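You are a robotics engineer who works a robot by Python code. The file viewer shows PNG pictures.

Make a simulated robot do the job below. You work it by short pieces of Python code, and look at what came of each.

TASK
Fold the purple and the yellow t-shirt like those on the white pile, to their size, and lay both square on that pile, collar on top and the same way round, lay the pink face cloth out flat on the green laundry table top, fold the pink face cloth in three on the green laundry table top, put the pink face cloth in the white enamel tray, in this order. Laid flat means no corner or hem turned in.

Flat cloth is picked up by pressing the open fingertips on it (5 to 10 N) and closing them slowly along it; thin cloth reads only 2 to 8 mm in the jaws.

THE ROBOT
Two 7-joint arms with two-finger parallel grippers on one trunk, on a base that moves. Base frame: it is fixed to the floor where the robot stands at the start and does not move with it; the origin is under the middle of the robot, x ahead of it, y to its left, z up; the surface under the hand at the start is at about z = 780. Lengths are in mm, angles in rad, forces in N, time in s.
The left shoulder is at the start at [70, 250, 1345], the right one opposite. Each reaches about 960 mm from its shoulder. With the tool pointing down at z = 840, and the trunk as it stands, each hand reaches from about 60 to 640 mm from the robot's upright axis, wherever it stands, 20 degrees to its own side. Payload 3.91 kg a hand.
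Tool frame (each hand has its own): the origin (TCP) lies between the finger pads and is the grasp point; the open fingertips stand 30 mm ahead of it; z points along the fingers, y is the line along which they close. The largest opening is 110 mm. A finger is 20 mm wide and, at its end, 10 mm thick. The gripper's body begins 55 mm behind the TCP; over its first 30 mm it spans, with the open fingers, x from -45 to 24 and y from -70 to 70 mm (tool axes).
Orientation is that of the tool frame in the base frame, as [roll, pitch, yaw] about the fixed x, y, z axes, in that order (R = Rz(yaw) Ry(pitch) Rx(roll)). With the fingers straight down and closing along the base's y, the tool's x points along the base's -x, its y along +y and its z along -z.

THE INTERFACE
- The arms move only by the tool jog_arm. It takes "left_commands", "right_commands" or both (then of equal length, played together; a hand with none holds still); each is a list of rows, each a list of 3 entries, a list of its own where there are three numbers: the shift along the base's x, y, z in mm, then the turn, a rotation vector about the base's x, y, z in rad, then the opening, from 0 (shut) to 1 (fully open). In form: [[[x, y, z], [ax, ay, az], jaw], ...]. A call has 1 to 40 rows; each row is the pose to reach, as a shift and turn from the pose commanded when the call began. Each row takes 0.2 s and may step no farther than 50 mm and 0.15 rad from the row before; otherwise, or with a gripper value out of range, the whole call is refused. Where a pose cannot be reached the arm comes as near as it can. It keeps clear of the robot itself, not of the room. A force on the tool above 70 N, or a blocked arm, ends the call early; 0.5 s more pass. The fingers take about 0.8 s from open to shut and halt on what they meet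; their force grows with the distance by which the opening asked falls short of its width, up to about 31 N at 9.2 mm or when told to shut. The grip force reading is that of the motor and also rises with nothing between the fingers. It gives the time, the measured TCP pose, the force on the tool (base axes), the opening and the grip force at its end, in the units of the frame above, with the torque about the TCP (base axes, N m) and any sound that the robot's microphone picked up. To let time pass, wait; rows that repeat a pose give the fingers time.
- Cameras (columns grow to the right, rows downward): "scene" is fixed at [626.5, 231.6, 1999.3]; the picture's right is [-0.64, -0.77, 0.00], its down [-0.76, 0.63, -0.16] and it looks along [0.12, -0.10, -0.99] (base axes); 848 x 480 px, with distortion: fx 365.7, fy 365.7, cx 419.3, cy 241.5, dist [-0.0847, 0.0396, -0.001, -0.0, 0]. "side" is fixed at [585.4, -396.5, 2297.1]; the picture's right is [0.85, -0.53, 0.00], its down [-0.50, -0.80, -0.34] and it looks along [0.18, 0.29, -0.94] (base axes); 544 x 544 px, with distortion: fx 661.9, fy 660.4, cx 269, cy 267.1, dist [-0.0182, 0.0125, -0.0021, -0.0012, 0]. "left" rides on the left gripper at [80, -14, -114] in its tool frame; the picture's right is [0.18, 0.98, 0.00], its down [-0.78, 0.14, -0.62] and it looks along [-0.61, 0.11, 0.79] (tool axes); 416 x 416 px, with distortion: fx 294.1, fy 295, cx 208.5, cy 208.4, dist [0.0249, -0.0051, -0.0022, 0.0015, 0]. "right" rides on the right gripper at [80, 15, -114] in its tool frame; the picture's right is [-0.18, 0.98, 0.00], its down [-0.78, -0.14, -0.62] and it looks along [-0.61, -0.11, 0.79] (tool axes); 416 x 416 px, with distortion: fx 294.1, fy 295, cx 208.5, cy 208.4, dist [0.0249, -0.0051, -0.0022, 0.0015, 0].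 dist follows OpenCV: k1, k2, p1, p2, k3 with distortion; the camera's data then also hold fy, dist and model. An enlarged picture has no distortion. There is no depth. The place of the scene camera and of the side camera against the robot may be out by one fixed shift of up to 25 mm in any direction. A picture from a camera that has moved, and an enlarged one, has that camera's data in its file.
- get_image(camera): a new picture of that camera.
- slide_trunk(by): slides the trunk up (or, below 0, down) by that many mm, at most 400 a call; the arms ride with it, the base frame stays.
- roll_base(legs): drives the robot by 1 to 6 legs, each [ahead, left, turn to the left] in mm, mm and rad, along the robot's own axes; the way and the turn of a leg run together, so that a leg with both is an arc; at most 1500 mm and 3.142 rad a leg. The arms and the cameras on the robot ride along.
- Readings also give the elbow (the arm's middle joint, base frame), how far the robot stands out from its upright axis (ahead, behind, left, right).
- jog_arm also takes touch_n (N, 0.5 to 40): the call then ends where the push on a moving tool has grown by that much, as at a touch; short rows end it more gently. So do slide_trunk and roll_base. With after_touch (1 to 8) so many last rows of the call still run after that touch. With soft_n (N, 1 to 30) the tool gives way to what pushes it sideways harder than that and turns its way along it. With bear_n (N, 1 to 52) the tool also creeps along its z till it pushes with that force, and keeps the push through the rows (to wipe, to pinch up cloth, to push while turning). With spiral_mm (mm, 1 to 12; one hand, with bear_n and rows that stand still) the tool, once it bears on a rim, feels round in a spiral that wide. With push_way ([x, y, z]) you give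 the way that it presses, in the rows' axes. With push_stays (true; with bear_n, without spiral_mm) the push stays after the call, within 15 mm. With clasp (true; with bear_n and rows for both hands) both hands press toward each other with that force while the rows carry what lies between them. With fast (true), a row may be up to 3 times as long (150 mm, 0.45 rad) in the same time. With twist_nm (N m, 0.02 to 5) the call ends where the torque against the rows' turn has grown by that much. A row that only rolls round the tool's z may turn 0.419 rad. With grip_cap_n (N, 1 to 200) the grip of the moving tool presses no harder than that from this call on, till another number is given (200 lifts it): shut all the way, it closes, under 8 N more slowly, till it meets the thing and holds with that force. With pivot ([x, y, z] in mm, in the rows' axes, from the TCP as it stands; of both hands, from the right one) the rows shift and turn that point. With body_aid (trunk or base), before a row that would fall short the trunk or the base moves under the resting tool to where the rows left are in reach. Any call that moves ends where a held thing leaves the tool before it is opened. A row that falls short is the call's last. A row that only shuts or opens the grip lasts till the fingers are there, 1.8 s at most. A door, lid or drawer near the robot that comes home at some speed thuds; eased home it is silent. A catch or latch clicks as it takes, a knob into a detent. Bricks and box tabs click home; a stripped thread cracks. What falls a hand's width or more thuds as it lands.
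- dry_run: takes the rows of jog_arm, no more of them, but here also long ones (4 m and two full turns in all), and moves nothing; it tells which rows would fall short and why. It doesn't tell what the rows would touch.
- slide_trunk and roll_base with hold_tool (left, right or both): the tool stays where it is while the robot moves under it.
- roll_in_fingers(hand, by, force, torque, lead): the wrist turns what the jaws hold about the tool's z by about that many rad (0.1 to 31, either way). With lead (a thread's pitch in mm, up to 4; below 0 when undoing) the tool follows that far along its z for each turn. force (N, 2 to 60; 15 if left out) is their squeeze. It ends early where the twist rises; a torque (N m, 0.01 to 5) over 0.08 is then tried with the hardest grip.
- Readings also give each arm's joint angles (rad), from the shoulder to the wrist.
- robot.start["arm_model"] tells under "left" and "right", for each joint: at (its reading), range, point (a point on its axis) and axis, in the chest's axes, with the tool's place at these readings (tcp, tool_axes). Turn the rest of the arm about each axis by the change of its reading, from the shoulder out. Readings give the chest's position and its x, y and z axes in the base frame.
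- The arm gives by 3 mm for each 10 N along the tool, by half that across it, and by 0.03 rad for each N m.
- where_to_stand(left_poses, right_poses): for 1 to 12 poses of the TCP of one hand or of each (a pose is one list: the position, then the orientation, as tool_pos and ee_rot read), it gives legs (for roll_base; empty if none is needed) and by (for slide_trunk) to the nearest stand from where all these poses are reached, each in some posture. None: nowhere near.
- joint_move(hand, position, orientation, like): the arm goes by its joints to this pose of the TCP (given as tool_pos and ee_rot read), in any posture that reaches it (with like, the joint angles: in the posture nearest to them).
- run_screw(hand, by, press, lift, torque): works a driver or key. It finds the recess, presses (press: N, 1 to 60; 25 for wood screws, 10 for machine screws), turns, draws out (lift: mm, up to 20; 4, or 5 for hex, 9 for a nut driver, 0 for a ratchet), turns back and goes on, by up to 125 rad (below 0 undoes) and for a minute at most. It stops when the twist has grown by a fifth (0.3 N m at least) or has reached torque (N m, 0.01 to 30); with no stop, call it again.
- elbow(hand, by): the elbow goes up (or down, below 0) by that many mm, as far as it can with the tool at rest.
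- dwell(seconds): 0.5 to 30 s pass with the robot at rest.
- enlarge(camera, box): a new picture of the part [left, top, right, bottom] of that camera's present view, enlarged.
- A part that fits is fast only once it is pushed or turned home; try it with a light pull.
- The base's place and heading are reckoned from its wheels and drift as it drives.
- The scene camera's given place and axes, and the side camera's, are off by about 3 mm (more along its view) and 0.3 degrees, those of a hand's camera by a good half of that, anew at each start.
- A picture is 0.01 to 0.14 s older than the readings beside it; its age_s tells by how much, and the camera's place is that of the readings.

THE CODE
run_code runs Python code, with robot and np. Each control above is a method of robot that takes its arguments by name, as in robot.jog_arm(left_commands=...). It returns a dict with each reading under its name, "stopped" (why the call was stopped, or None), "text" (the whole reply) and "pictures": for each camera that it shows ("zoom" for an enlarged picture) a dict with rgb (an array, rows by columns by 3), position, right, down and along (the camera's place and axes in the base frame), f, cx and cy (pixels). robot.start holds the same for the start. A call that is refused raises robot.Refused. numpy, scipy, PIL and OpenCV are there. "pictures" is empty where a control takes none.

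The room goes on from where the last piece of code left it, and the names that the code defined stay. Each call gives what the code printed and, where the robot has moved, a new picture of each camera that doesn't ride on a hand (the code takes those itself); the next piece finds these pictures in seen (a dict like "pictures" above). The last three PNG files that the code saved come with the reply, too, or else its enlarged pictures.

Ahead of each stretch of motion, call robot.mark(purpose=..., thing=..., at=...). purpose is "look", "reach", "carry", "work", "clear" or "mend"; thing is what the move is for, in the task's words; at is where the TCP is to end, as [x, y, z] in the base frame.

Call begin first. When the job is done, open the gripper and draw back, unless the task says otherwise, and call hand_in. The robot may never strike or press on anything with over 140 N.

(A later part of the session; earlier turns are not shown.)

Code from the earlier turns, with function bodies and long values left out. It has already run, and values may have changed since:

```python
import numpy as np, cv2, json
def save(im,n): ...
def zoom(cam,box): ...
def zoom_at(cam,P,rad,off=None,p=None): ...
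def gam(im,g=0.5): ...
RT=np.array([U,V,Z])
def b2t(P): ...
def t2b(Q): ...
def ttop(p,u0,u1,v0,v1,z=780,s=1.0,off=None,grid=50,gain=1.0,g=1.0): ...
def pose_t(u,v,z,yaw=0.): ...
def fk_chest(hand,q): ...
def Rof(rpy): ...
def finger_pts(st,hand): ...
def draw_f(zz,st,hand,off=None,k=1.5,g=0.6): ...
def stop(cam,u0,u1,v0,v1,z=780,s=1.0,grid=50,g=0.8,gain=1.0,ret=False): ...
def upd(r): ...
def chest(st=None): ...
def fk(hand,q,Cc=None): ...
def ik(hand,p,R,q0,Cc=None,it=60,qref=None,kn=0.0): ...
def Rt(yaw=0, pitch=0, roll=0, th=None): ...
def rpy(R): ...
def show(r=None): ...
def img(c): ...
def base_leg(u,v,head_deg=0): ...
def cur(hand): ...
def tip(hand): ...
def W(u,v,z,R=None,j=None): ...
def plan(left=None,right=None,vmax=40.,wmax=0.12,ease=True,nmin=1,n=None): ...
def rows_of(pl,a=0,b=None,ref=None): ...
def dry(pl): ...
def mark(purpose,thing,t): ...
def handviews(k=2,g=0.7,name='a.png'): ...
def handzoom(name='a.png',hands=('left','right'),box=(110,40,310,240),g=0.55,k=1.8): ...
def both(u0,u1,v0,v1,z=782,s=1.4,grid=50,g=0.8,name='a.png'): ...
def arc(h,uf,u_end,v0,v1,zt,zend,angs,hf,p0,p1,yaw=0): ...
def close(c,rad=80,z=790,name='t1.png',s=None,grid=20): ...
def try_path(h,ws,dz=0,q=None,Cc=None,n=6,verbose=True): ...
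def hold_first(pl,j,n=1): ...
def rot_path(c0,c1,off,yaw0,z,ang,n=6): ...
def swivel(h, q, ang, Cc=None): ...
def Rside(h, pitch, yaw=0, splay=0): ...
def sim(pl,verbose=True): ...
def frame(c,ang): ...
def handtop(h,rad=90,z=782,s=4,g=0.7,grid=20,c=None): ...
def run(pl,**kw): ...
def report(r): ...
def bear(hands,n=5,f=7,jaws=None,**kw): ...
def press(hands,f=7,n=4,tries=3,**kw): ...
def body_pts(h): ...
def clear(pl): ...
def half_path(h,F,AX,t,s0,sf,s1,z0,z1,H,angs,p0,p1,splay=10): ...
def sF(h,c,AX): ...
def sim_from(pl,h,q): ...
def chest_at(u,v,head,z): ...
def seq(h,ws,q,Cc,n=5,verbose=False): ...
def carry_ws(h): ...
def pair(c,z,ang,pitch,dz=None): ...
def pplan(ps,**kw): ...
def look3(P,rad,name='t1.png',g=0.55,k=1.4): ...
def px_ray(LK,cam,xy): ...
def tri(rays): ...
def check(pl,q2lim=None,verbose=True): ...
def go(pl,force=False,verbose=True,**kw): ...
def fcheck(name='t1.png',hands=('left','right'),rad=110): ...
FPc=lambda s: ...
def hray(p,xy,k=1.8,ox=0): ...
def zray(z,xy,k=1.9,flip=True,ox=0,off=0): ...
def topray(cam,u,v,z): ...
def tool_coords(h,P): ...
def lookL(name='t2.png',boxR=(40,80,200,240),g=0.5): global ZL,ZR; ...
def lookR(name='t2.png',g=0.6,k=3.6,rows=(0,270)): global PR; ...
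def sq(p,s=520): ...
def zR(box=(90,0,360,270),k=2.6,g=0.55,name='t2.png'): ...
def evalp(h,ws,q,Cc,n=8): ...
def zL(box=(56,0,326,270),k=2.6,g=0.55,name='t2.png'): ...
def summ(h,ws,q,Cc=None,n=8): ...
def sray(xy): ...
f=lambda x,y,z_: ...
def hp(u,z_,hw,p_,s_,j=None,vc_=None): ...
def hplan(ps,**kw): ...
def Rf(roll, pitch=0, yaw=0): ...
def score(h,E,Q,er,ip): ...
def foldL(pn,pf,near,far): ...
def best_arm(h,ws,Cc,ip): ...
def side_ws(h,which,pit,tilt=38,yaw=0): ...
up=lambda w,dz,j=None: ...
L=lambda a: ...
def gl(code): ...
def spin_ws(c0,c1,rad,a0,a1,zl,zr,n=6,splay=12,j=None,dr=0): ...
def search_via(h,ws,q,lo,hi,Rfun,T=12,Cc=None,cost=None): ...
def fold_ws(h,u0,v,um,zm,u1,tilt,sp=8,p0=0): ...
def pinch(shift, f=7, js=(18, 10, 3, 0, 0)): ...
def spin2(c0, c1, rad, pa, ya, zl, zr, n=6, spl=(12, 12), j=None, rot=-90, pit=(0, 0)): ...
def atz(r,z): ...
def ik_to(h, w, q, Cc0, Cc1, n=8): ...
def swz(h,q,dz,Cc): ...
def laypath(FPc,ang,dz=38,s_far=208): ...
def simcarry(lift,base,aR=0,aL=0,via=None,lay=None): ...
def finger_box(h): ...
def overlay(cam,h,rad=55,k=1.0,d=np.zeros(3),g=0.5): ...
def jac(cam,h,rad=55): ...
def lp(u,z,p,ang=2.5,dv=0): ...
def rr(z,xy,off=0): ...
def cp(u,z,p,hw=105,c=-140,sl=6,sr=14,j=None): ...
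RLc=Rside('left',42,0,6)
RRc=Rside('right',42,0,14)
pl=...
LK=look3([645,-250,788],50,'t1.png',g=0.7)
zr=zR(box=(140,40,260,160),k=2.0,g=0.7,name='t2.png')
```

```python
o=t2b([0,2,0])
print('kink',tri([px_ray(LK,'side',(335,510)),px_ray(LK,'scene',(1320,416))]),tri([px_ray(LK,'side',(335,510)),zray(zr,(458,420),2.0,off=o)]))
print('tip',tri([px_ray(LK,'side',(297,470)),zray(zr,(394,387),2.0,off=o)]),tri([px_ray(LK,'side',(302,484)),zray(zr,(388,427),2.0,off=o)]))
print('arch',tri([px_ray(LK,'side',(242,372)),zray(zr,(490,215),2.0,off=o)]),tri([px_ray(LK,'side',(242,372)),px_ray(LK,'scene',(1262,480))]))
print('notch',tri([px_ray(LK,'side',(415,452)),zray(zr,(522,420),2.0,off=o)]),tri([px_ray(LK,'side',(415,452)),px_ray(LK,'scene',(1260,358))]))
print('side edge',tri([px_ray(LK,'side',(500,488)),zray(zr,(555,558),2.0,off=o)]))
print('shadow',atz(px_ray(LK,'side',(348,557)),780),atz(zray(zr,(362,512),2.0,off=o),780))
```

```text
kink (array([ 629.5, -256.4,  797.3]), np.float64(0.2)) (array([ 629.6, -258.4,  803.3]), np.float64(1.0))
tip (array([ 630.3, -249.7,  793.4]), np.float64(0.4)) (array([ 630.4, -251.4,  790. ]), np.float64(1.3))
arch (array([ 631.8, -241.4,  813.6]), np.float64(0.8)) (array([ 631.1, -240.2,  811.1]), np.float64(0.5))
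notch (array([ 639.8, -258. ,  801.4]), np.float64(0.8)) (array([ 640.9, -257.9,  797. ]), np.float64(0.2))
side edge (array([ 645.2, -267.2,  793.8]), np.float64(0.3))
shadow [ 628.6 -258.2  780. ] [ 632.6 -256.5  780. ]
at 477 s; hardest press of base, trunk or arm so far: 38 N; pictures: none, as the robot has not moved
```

```python
RM=Rside('right',48,0,4); Rm=RT@RM; zm=Rm[:,2]; ym=-Rm[:,1]; print(zm.round(2),ym.round(2))
low=np.array([642.,-236,795]); G=low+13*ym
mark('mend','pink face cloth',G)
pl=plan(right=[W(*(G-np.array([34,0,-12])),RM,26),W(*(G-np.array([16,0,-1])),RM,26),W(*G,RM,26)],vmax=12)
go(pl)
zr=zR(box=(140,40,300,200),k=2.0,g=0.6,name='t2.png')
LK=look3([645,-250,795],50,'t1.png',g=0.7)
```

```text
[ 0.74  0.07 -0.67] [ 0.67 -0.    0.74]
 sim right n 9 err [0.02 0.  ] elbow v -472.0 -342.0 z 1150.0 wrist u< 485.0 v -287.0 -251.0 q2min -0.06 q4min 1.6 |q6| 0.24 0.7 qend [-0.57 -0.04 -0.26  1.6  -0.82 -0.28 -0.76]
  body right zmin 808.0 u< 636.0 v -372.0 -193.0 []
 dry: every row is in reach
L tip [590.4 -30.3 857.5] z [ 0.5   0.   -0.86] y [ 0.86 -0.01  0.5 ] w 25.1 F [-0.3 -0.3  0. ] g 0.1 elb [ 272.  263. 1137.] q [-0.34  0.38 -0.9   1.88 -0.52 -1.11 -0.47]
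R tip [ 650.8 -235.7  804.8] z [ 0.74  0.07 -0.67] y [-0.67 -0.   -0.74] w 25.3 F [0.1 0.6 0.6] g 0.0 elb [ 191. -355. 1150.] q [-0.57 -0.03 -0.27  1.6  -0.8  -0.29 -0.77]
t 479.0 base [ 318. -120.] 0.4 chest z 1496.5 stopped None
at 479 s; hardest press of base, trunk or arm so far: 38 N; pictures: scene, side, t2.png, t1.png
```

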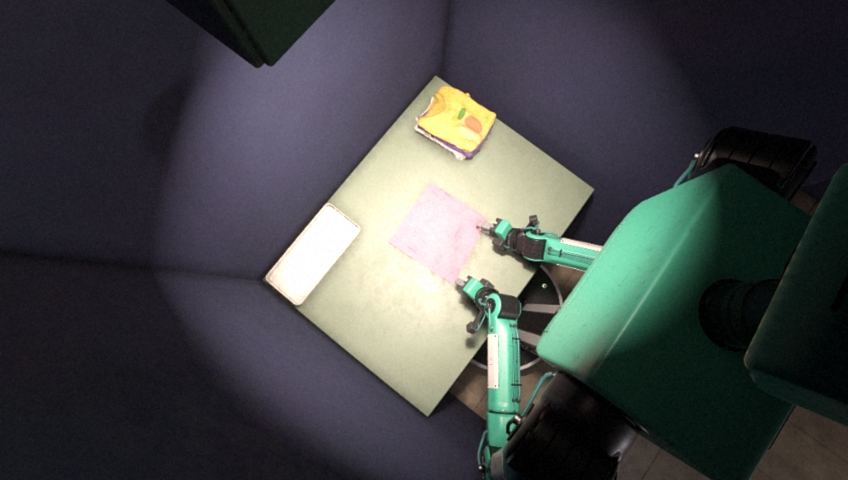

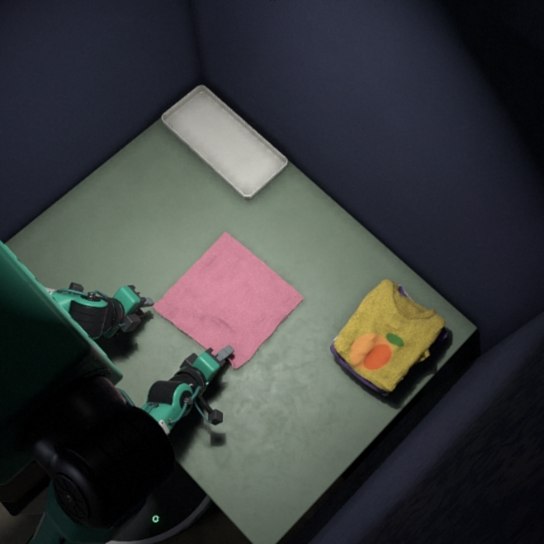

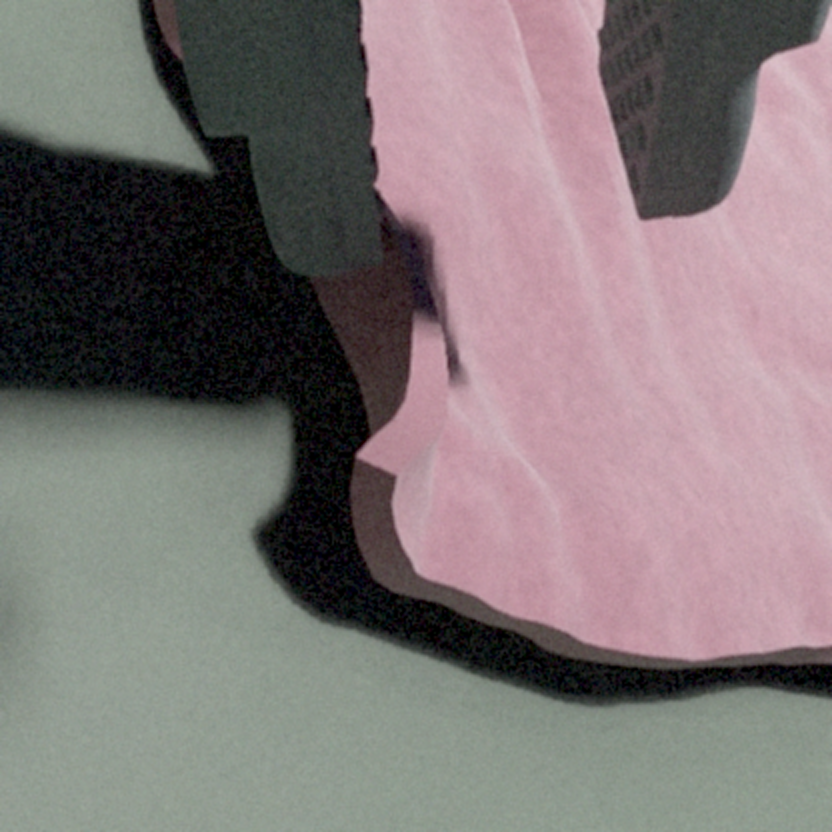

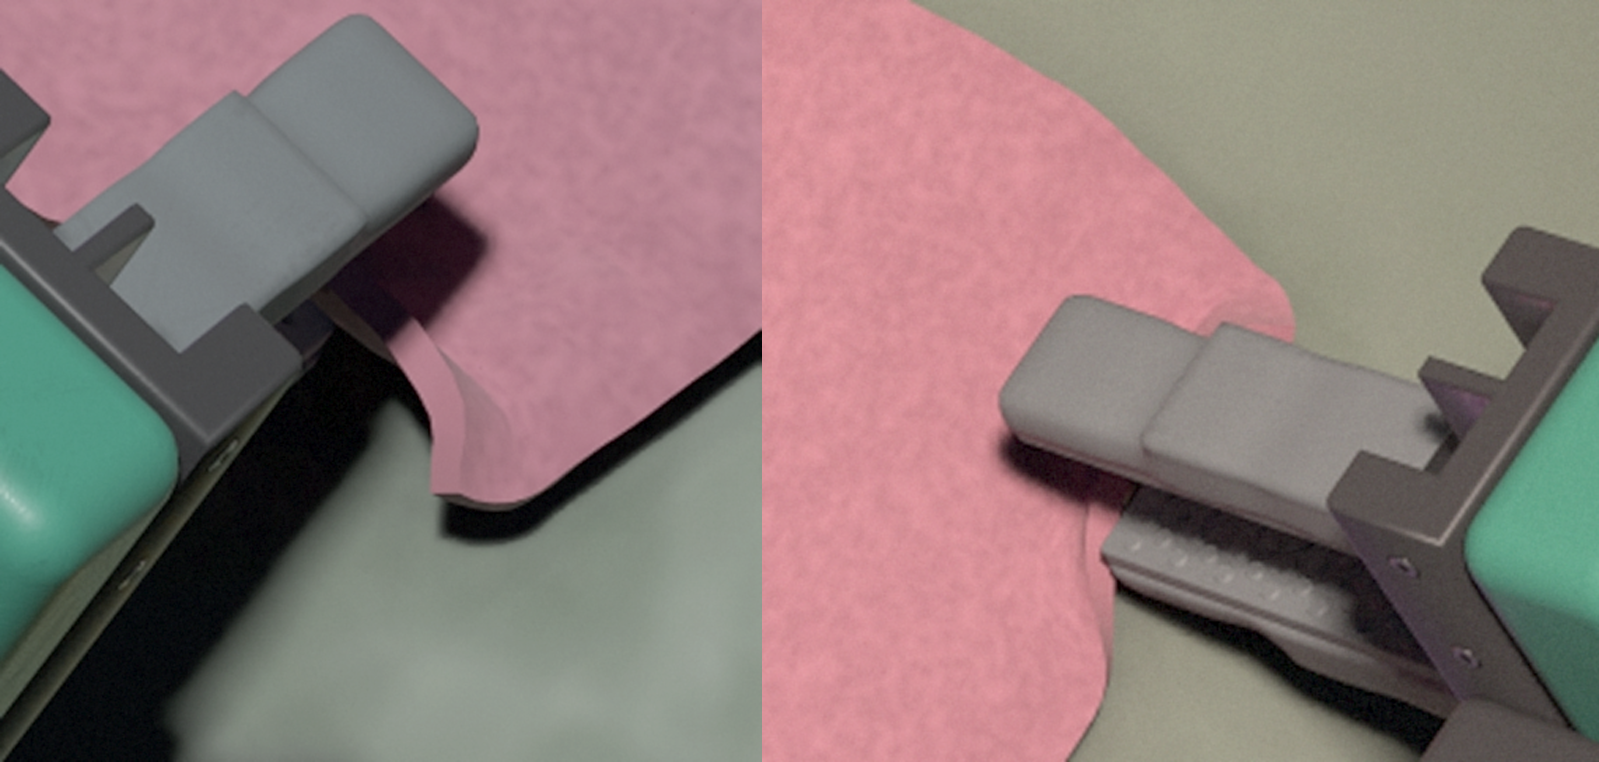

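```python
mark('clear','pink face cloth',[600,-245,845])
pl=plan(right=[W(*(G-np.array([26,2,-1])),RM,26),W(602,-246,822,Rside('right',42,0,8),26),W(596,-250,848,Rside('right',30,0,10),26)],vmax=14)
go(pl)
both(560,960,-330,60,785,2.0,20,0.8,'t1.png')
handviews(1.8,0.7,'t2.png')
LK=look3([645,-250,788],50,'t3.png',g=0.7)
```

```text
sim right n 8 err [0. 0.] elbow v -492.0 -344.0 z 1153.0 wrist u< 485.0 v -288.0 -251.0 q2min -0.06 q4min 1.61 |q6| 0.25 0.75 qend [-0.55  0.33 -0.53  1.91 -0.24 -0.75 -0.87]
  body right zmin 809.0 u< 630.0 v -372.0 -194.0 []
 dry: every row is in reach
L tip [590.2 -30.4 857.6] z [ 0.5   0.   -0.86] y [ 0.86 -0.01  0.5 ] w 25.1 F [-0.5 -0.3  0.1] g 0.0 elb [ 272.  263. 1137.] q [-0.34  0.38 -0.9   1.88 -0.52 -1.11 -0.47]
R tip [ 595.4 -250.2  848.2] z [ 0.49  0.17 -0.85] y [-0.87  0.   -0.5 ] w 25.3 F [0.3 0.4 0.4] g 0.1 elb [ 204. -490. 1164.] q [-0.56  0.33 -0.52  1.91 -0.24 -0.75 -0.88]
t 481.1 base [ 318. -120.] 0.4 chest z 1496.5 stopped None
at 481 s; hardest press of base, trunk or arm so far: 38 N; pictures: scene, side, t1.png, t2.png, t3.png
```

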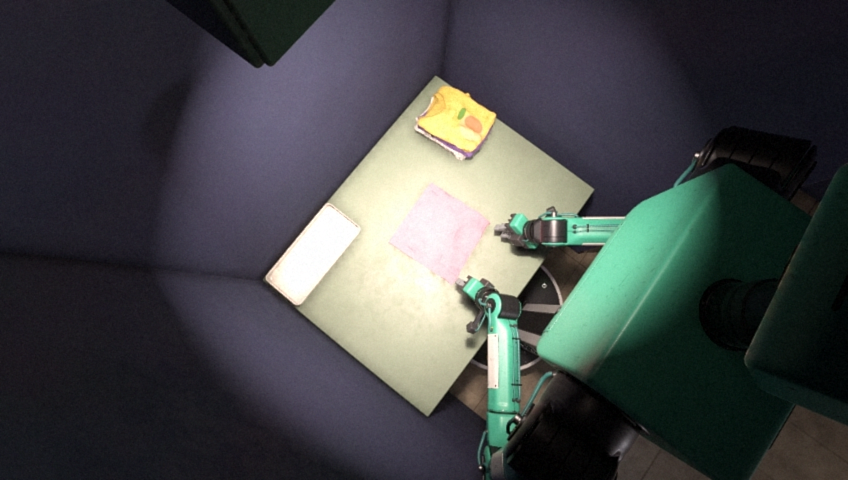

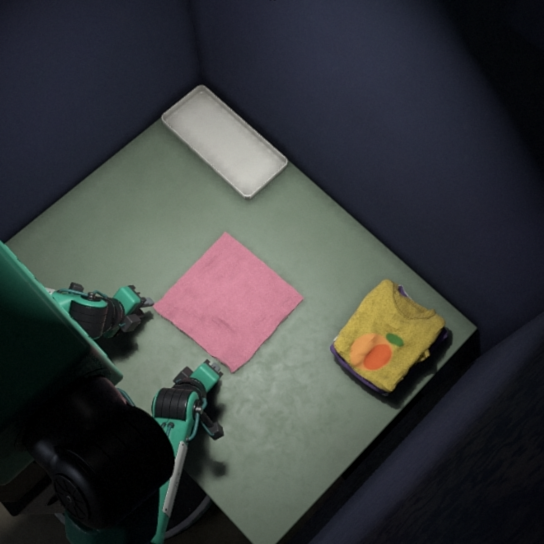

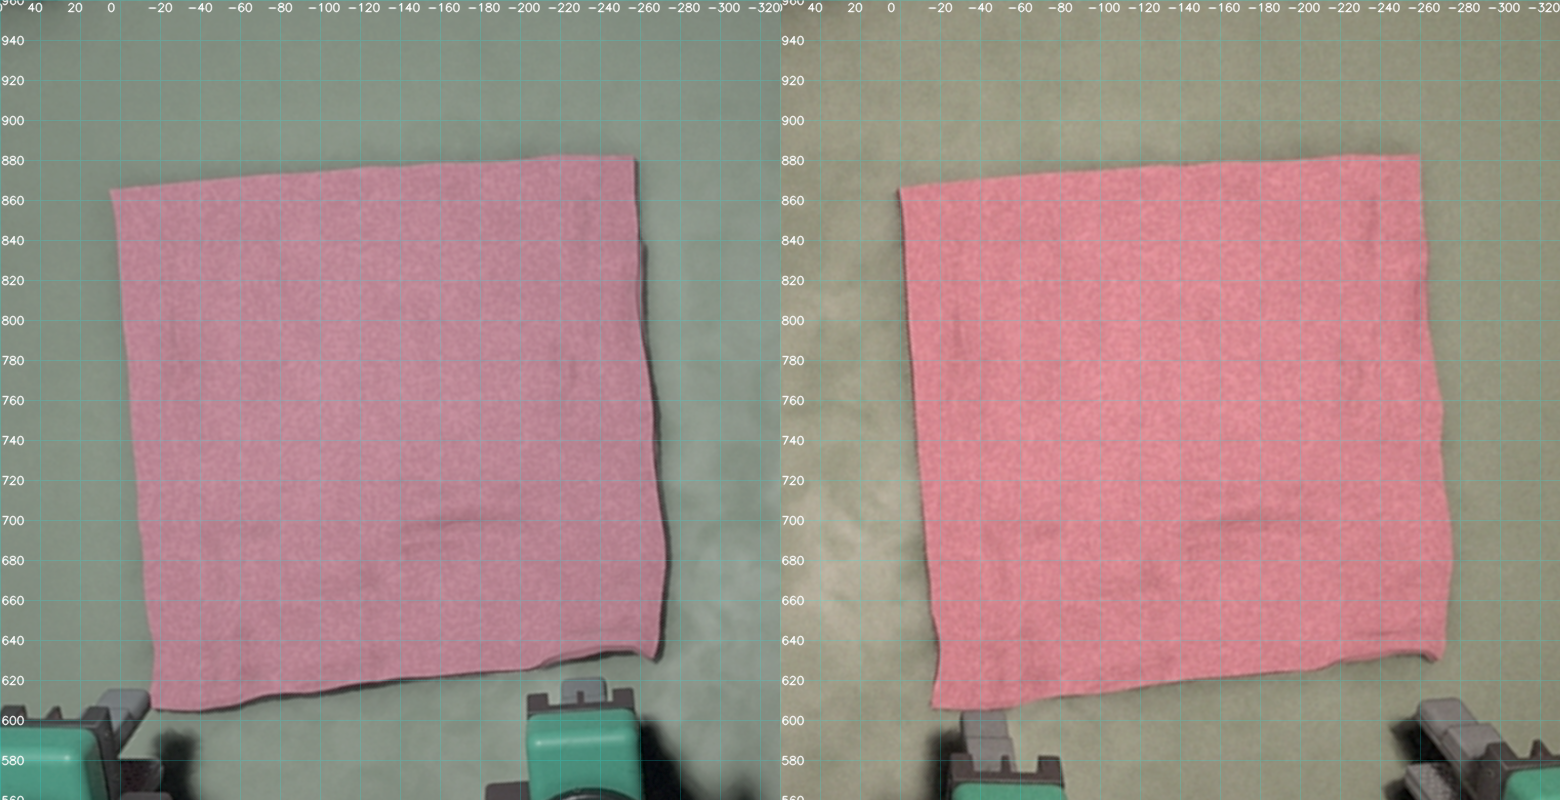

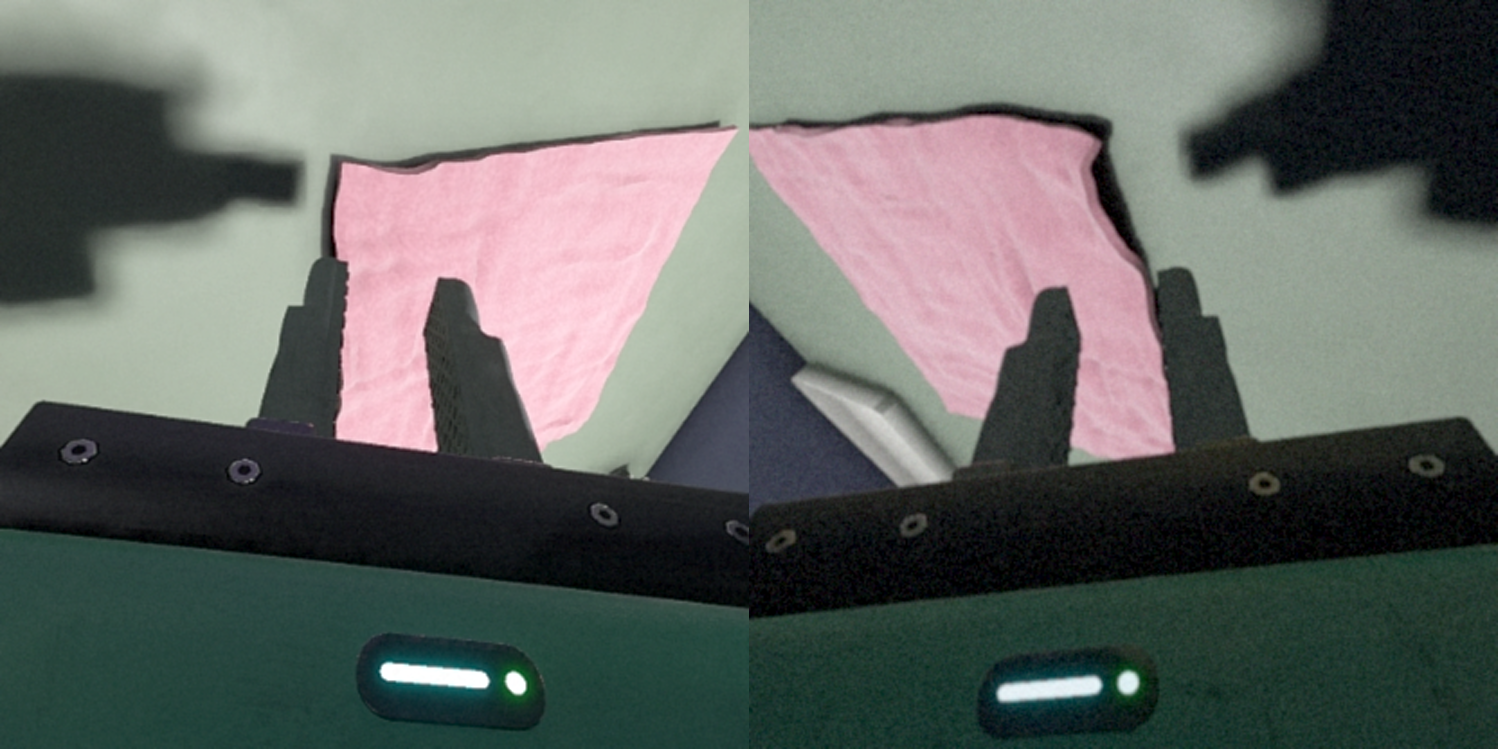

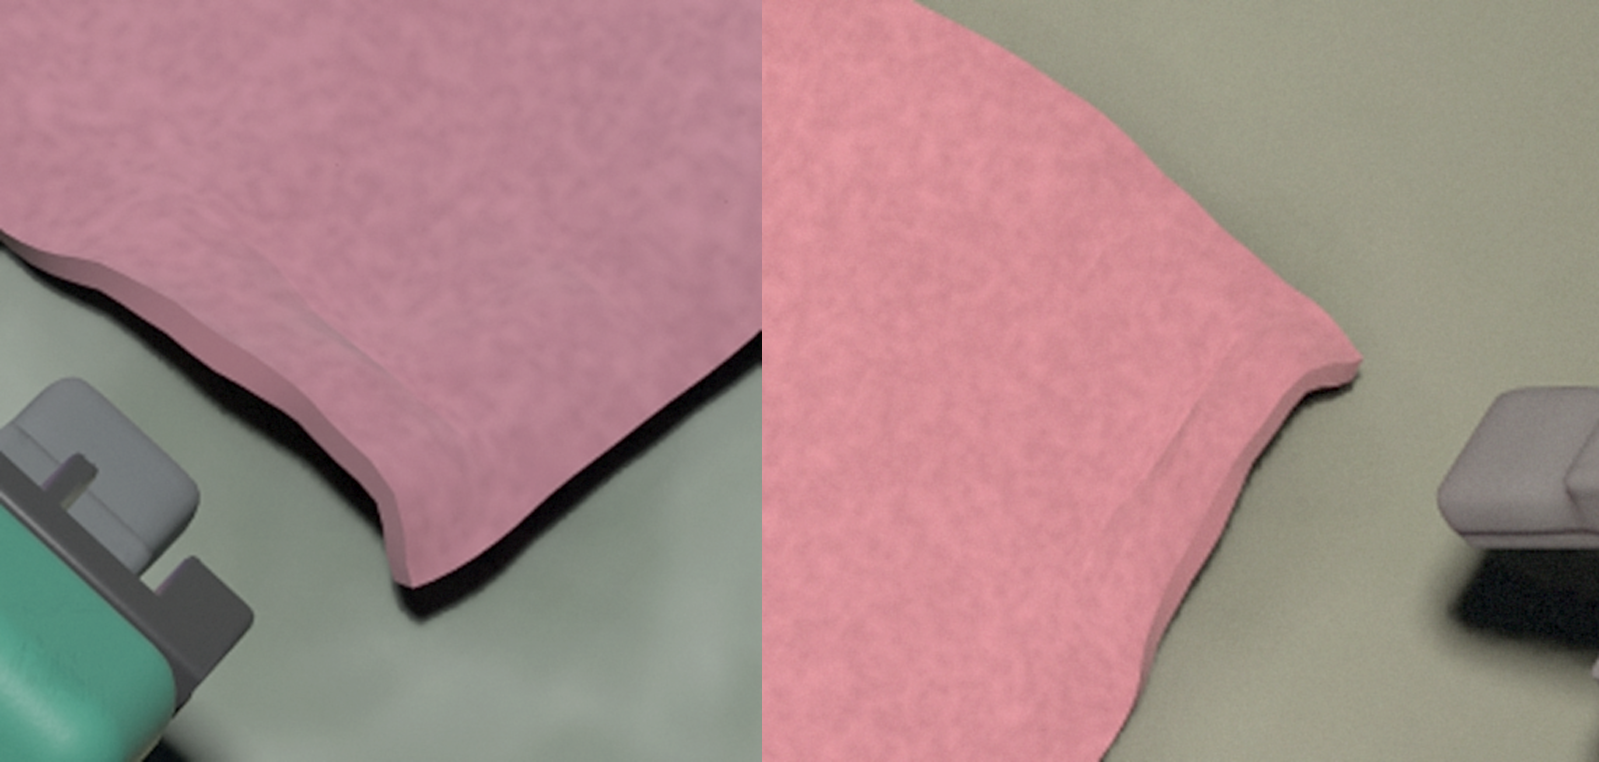

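```python
print('tip',tri([px_ray(LK,'side',(413,585)),px_ray(LK,'scene',(1360,360))]))
print('lip1',tri([px_ray(LK,'side',(385,475)),px_ray(LK,'scene',(1303,378))]))
print('lip2',tri([px_ray(LK,'side',(285,377)),px_ray(LK,'scene',(1235,460))]))
print('lip3',tri([px_ray(LK,'side',(105,265)),px_ray(LK,'scene',(1148,640))]))
im=stop('side',560,960,-330,60,788,2.0,1000,1.0).astype(int)
m=(im[...,0]-im[...,1]>20)
from scipy import ndimage as ndi
lab,n=ndi.label(ndi.binary_closing(m,iterations=3)); k=np.argmax(np.bincount(lab.ravel())[1:])+1; m=ndi.binary_fill_holes(lab==k)
ys,xs=np.nonzero(m); rect=cv2.minAreaRect(np.c_[xs,ys].astype(np.float32)); print('area',m.sum()/4,'rect',np.array(rect[1])/2,rect[2],'fill',m.sum()/(rect[1][0]*rect[1][1]))
LKf=look3([868,-5,788],40,'t1.png',g=0.7)
LKg=look3([880,-255,788],40,'t2.png',g=0.7)
LKh=look3([615,-22,788],40,'t3.png',g=0.7)
```

```text
tip (array([ 630.1, -267.9,  792.8]), np.float64(0.5))
lip1 (array([ 635.3, -258.2,  802. ]), np.float64(0.7))
lip2 (array([ 635.3, -242.4,  802.6]), np.float64(0.1))
lip3 (array([ 629.8, -216.6,  792.9]), np.float64(0.7))
area 66458.5 rect [264.47293091 262.93395996] 85.58394622802734 fill 0.9557022851879408
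at 481 s; hardest press of base, trunk or arm so far: 38 N; pictures: t1.png, t2.png, t3.png
```

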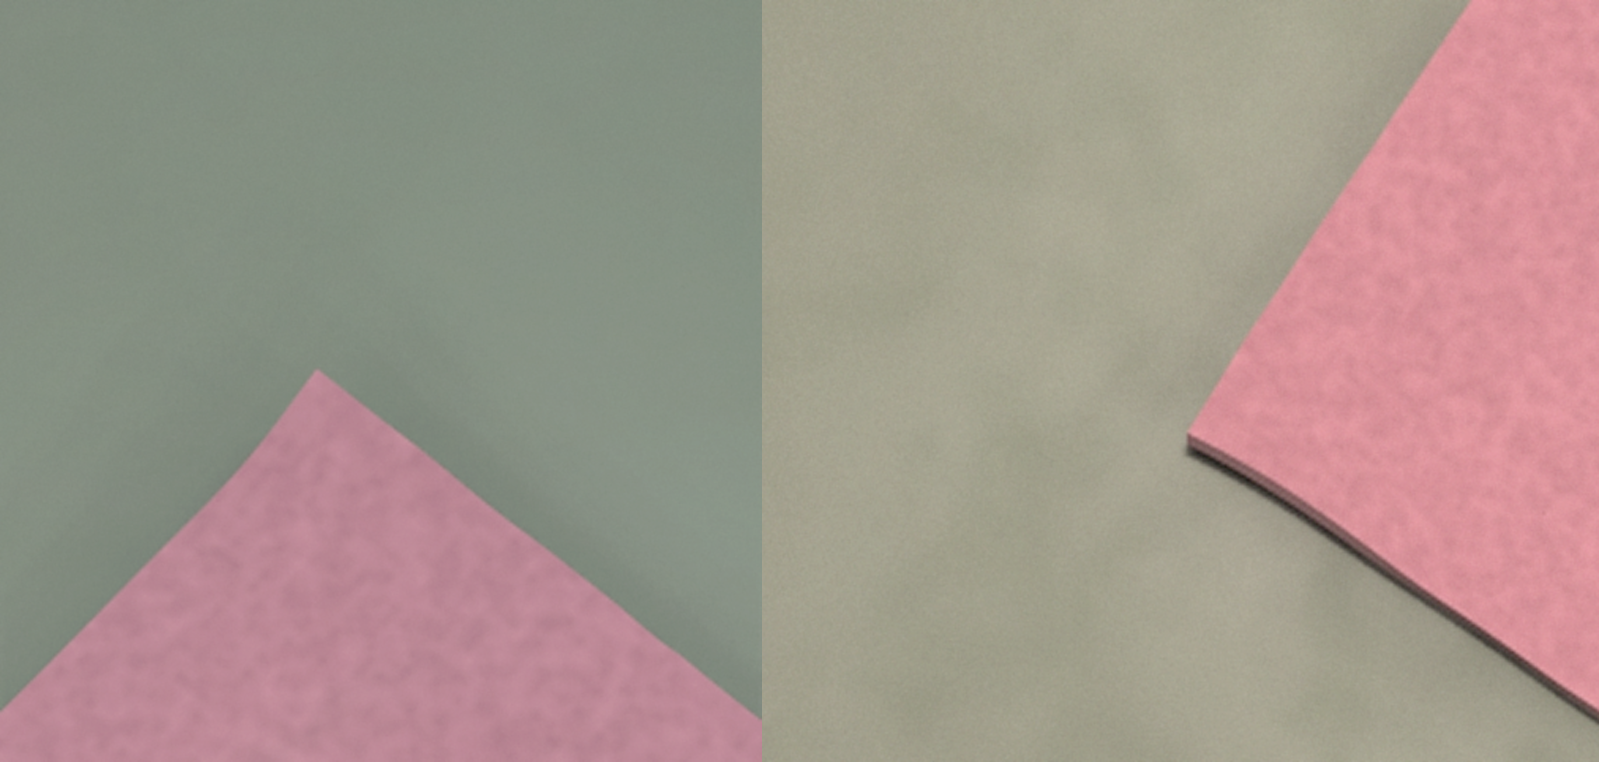

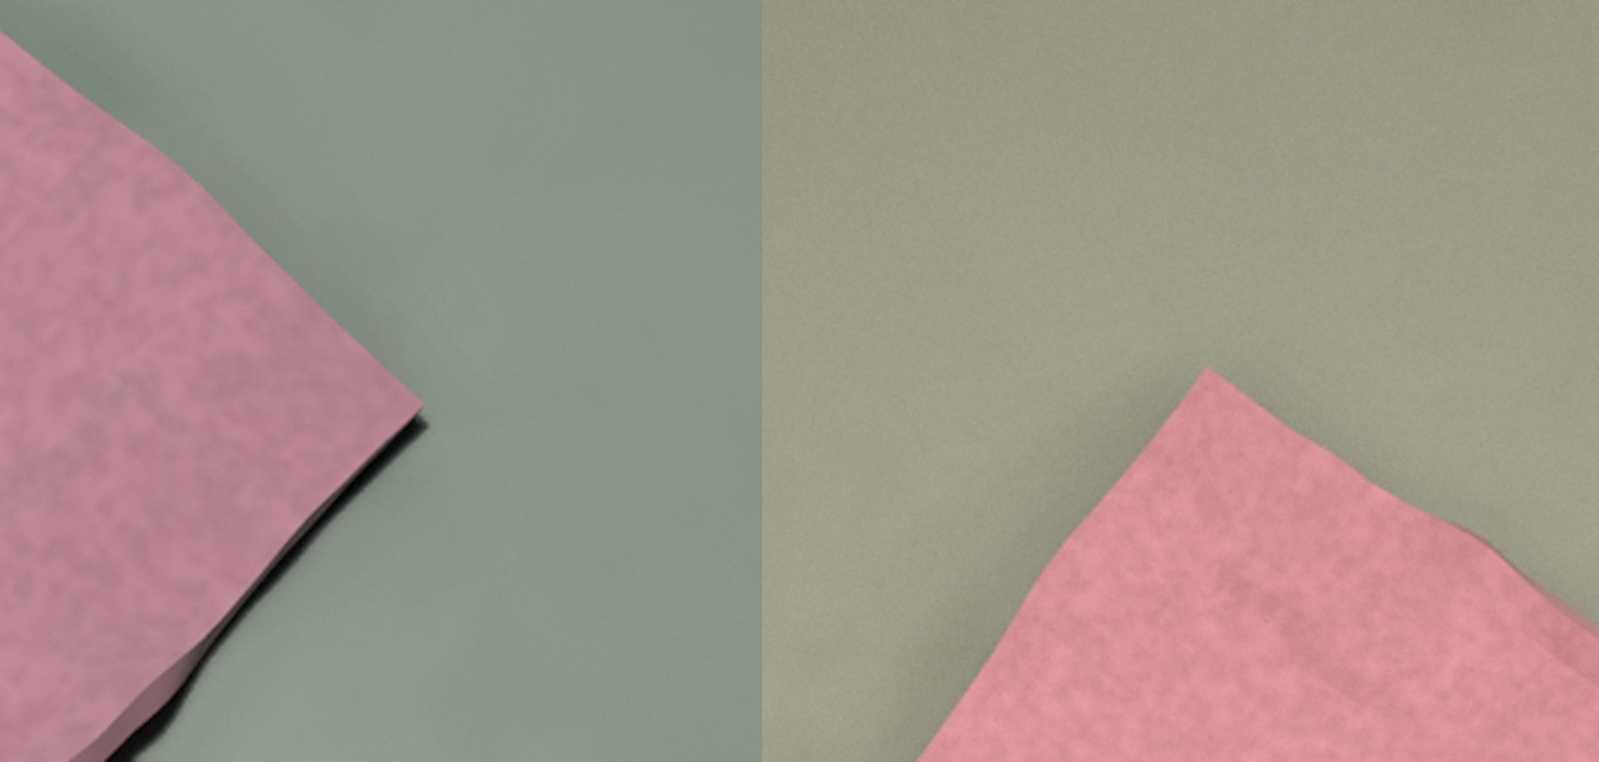

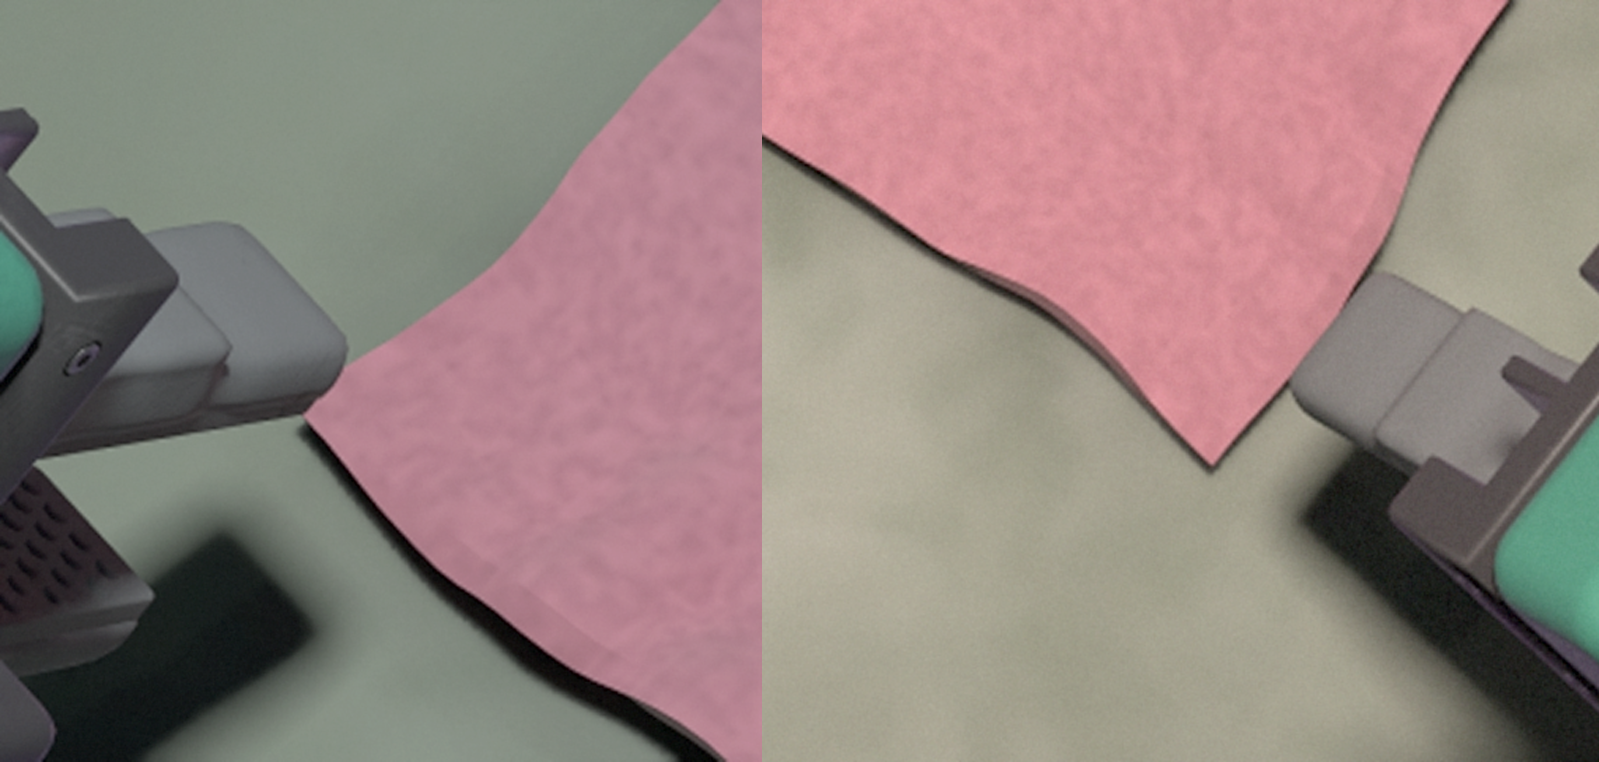

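```python
YA=4.4
mark('mend','pink face cloth',[619,-248,786])
RR0=Rside('right',2,YA,3); RL0=Rside('left',2,YA,3)
pl=plan(right=[W(618,-249,825,Rside('right',8,YA,5),26),W(618,-248,792,RR0,26)],left=[W(605,-42,856,Rside('left',12,YA,2),26),W(614,-46,850,RL0,26)],vmax=14,wmax=0.12)
r=go(pl)
if r is not None:
    press(['right'],4,n=3,tries=2); show()
    mark('clear','pink face cloth',[620,-242,846])
    pl=plan(right=[W(622,-242,846,Rside('right',2,YA,5),26)],vmax=18); go(pl,verbose=False)
both(560,960,-330,60,785,2.0,20,0.8,'t1.png')
handviews(1.8,0.7,'t2.png')
save(np.hstack([handtop('left',80,787,4.5,0.7,20,c=[630,-50]),handtop('right',80,787,4.5,0.7,20,c=[640,-235])]),'t3.png')
```

```text
sim left n 8 err [0. 0.] elbow v 224.0 260.0 z 1110.0 wrist u< 602.0 v -38.0 -32.0 q2min 0.27 q4min 1.81 |q6| 1.14 1.45 qend [-0.15  0.27 -0.76  1.81  0.1  -1.45 -0.71]
 sim right n 8 err [0.01 0.  ] elbow v -494.0 -464.0 z 1114.0 wrist u< 607.0 v -286.0 -260.0 q2min 0.26 q4min 1.68 |q6| 0.82 1.29 qend [-0.23  0.26 -0.58  1.68  0.12 -1.29 -1.04]
  arms min axis distance 216.0
  body left zmin 900.0 u< 684.0 v -93.0 64.0 []
  body right zmin 873.0 u< 687.0 v -371.0 -202.0 []
 dry: every row is in reach
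L tip [614.2 -45.9 850.2] z [ 0.03 -0.05 -1.  ] y [1.   0.08 0.03] w 25.1 F [-0.3 -0.4 -0.1] g 0.1 elb [ 345.  225. 1110.] q [-0.14  0.27 -0.76  1.81  0.11 -1.46 -0.71]
R tip [ 619.4 -247.9  792.1] z [ 0.03  0.05 -1.  ] y [-1.   -0.08 -0.04] w 25.3 F [-0.1  0.2  0. ] g 0.0 elb [ 320. -465. 1114.] q [-0.23  0.27 -0.59  1.68  0.12 -1.29 -1.04]
t 483.6 base [ 318. -120.] 0.4 chest z 1496.5 stopped None
L tip [614.2 -45.9 850.1] z [ 0.03 -0.05 -1.  ] y [1.   0.08 0.03] w 25.1 F [-0.2 -0.5  0.1] g 0.0 elb [ 345.  225. 1110.] q [-0.14  0.27 -0.76  1.81  0.11 -1.46 -0.71]
R tip [ 619.2 -248.6  783.9] z [ 0.03  0.05 -1.  ] y [-1.   -0.08 -0.04] w 25.3 F [0.  0.5 0.4] g 0.6 elb [ 322. -464. 1114.] q [-0.22  0.26 -0.59  1.66  0.12 -1.26 -1.04]
t 485.5 base [ 318. -120.] 0.4 chest z 1496.5 stopped None
 dry: every row is in reach
L tip [614.2 -45.9 850.2] z [ 0.03 -0.05 -1.  ] y [1.   0.08 0.03] w 25.1 F [-0.4 -0.4  0. ] g 0.1 elb [ 345.  225. 1110.] q [-0.14  0.27 -0.76  1.81  0.11 -1.46 -0.71]
R tip [ 621.7 -241.9  846.3] z [ 0.03  0.09 -1.  ] y [-1.   -0.08 -0.04] w 25.3 F [ 0.   0.6 -0.1] g 0.1 elb [ 316. -477. 1118.] q [-0.24  0.29 -0.58  1.85  0.16 -1.41 -1.02]
t 486.9 base [ 318. -120.] 0.4 chest z 1496.5 stopped None
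at 487 s; hardest press of base, trunk or arm so far: 38 N; pictures: scene, side, t1.png, t2.png, t3.png
```

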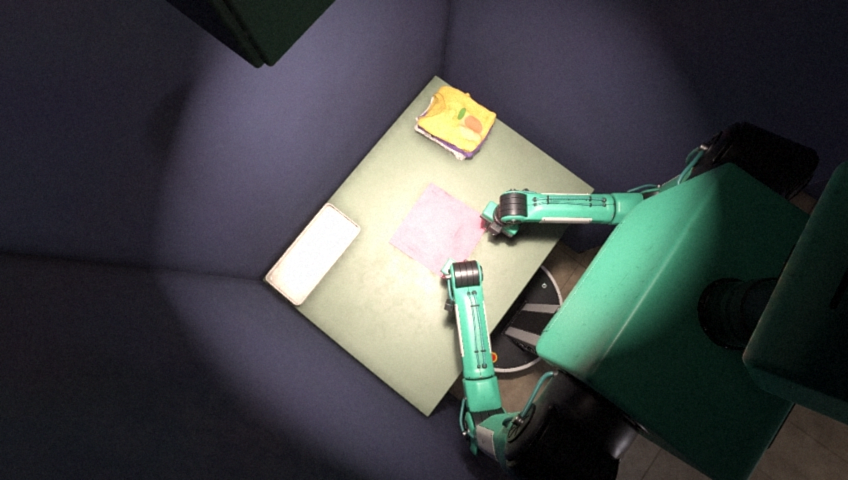

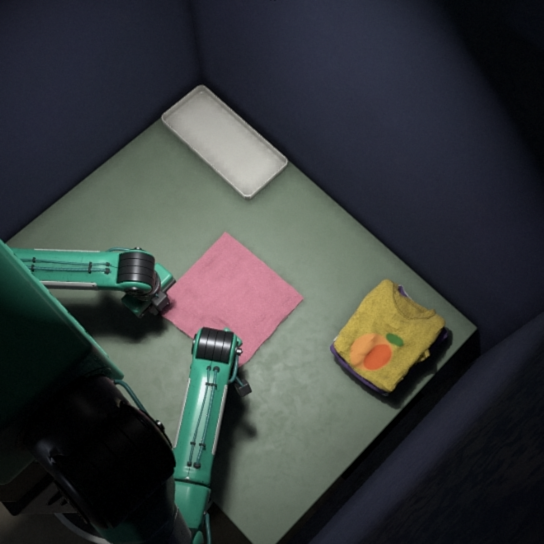

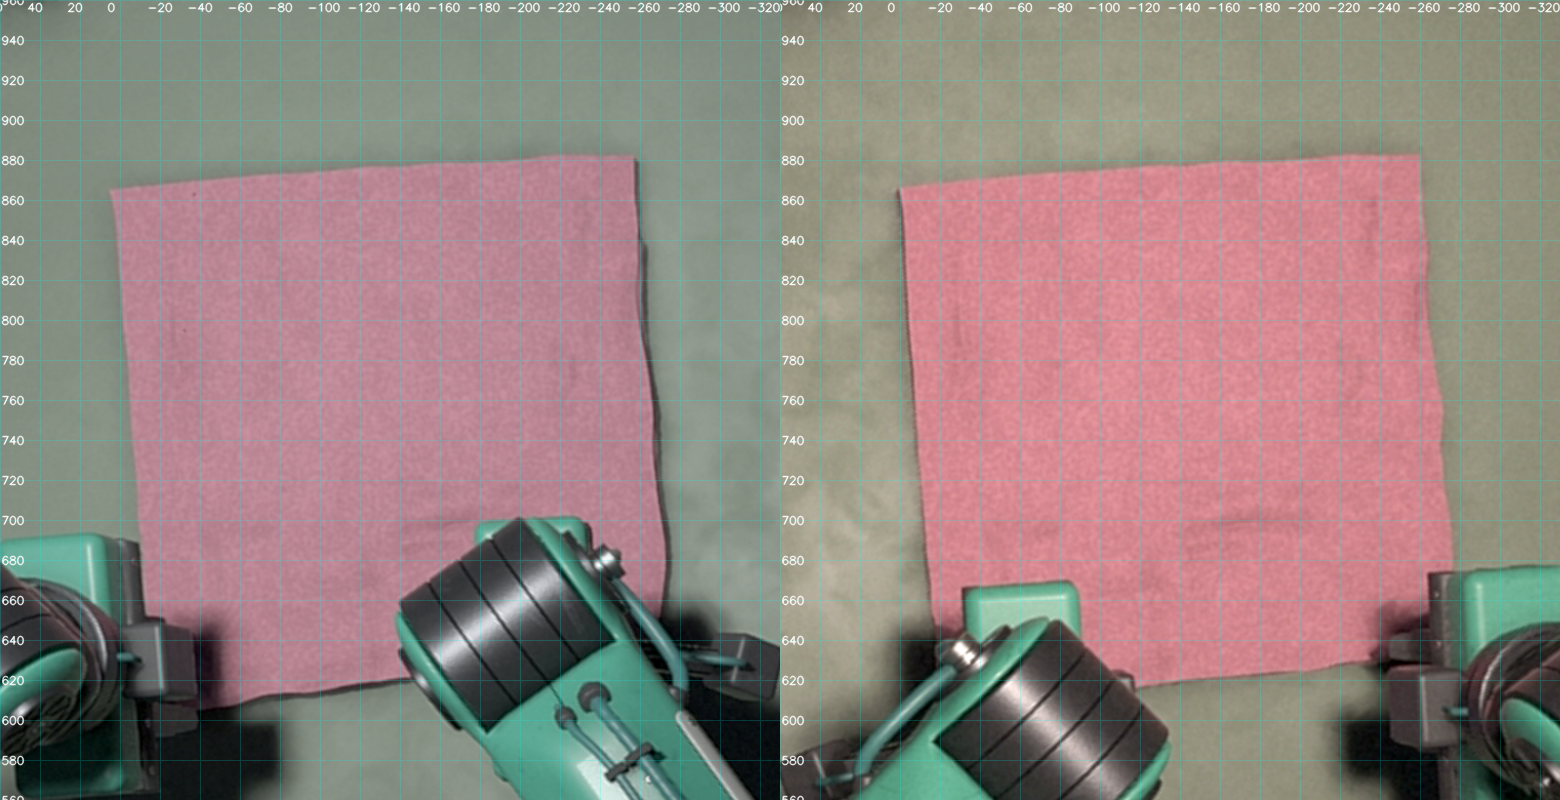

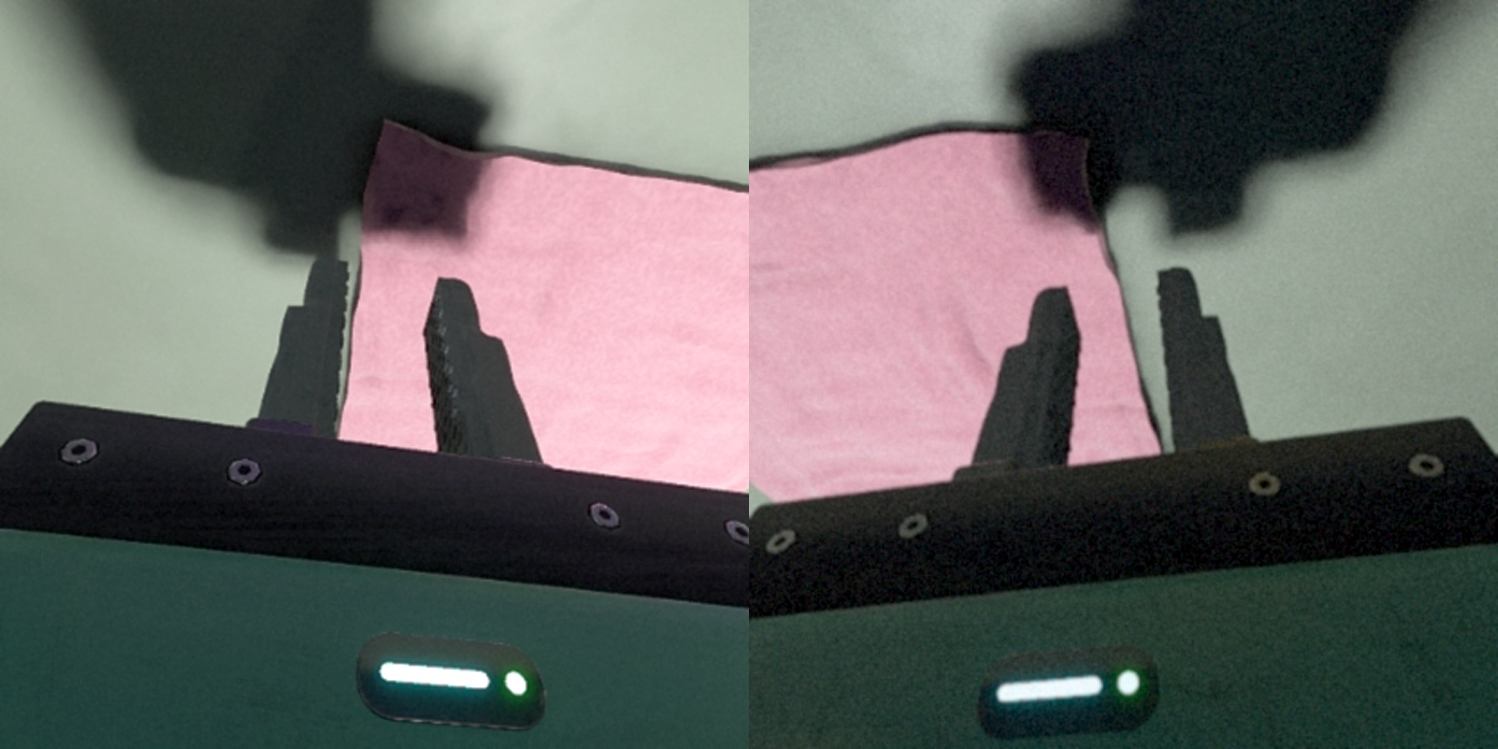

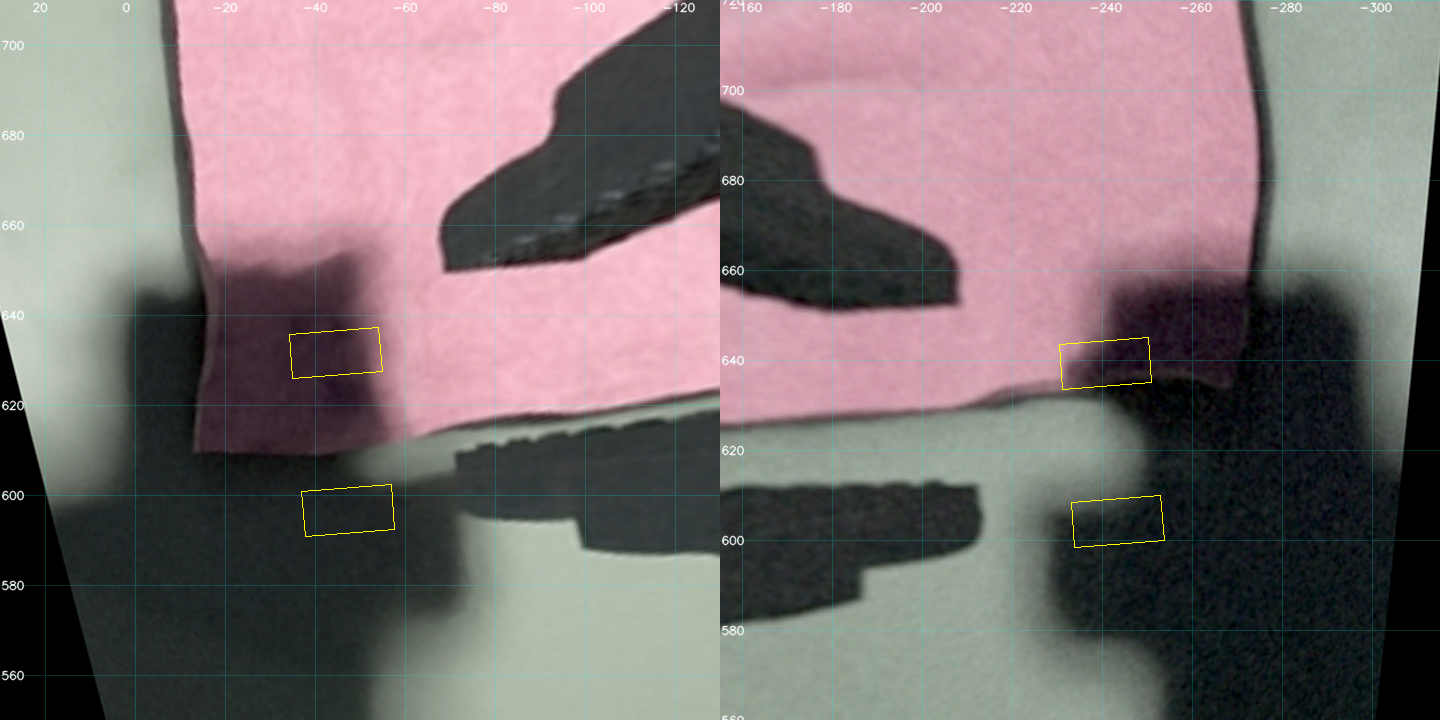

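```python
zr=zR(box=(140,50,260,170),k=2.0,g=0.4,name='t2.png')
LK=look3([640,-240,788],55,'t1.png',g=0.5)
```

```text
at 487 s; hardest press of base, trunk or arm so far: 38 N; pictures: t2.png, t1.png
```

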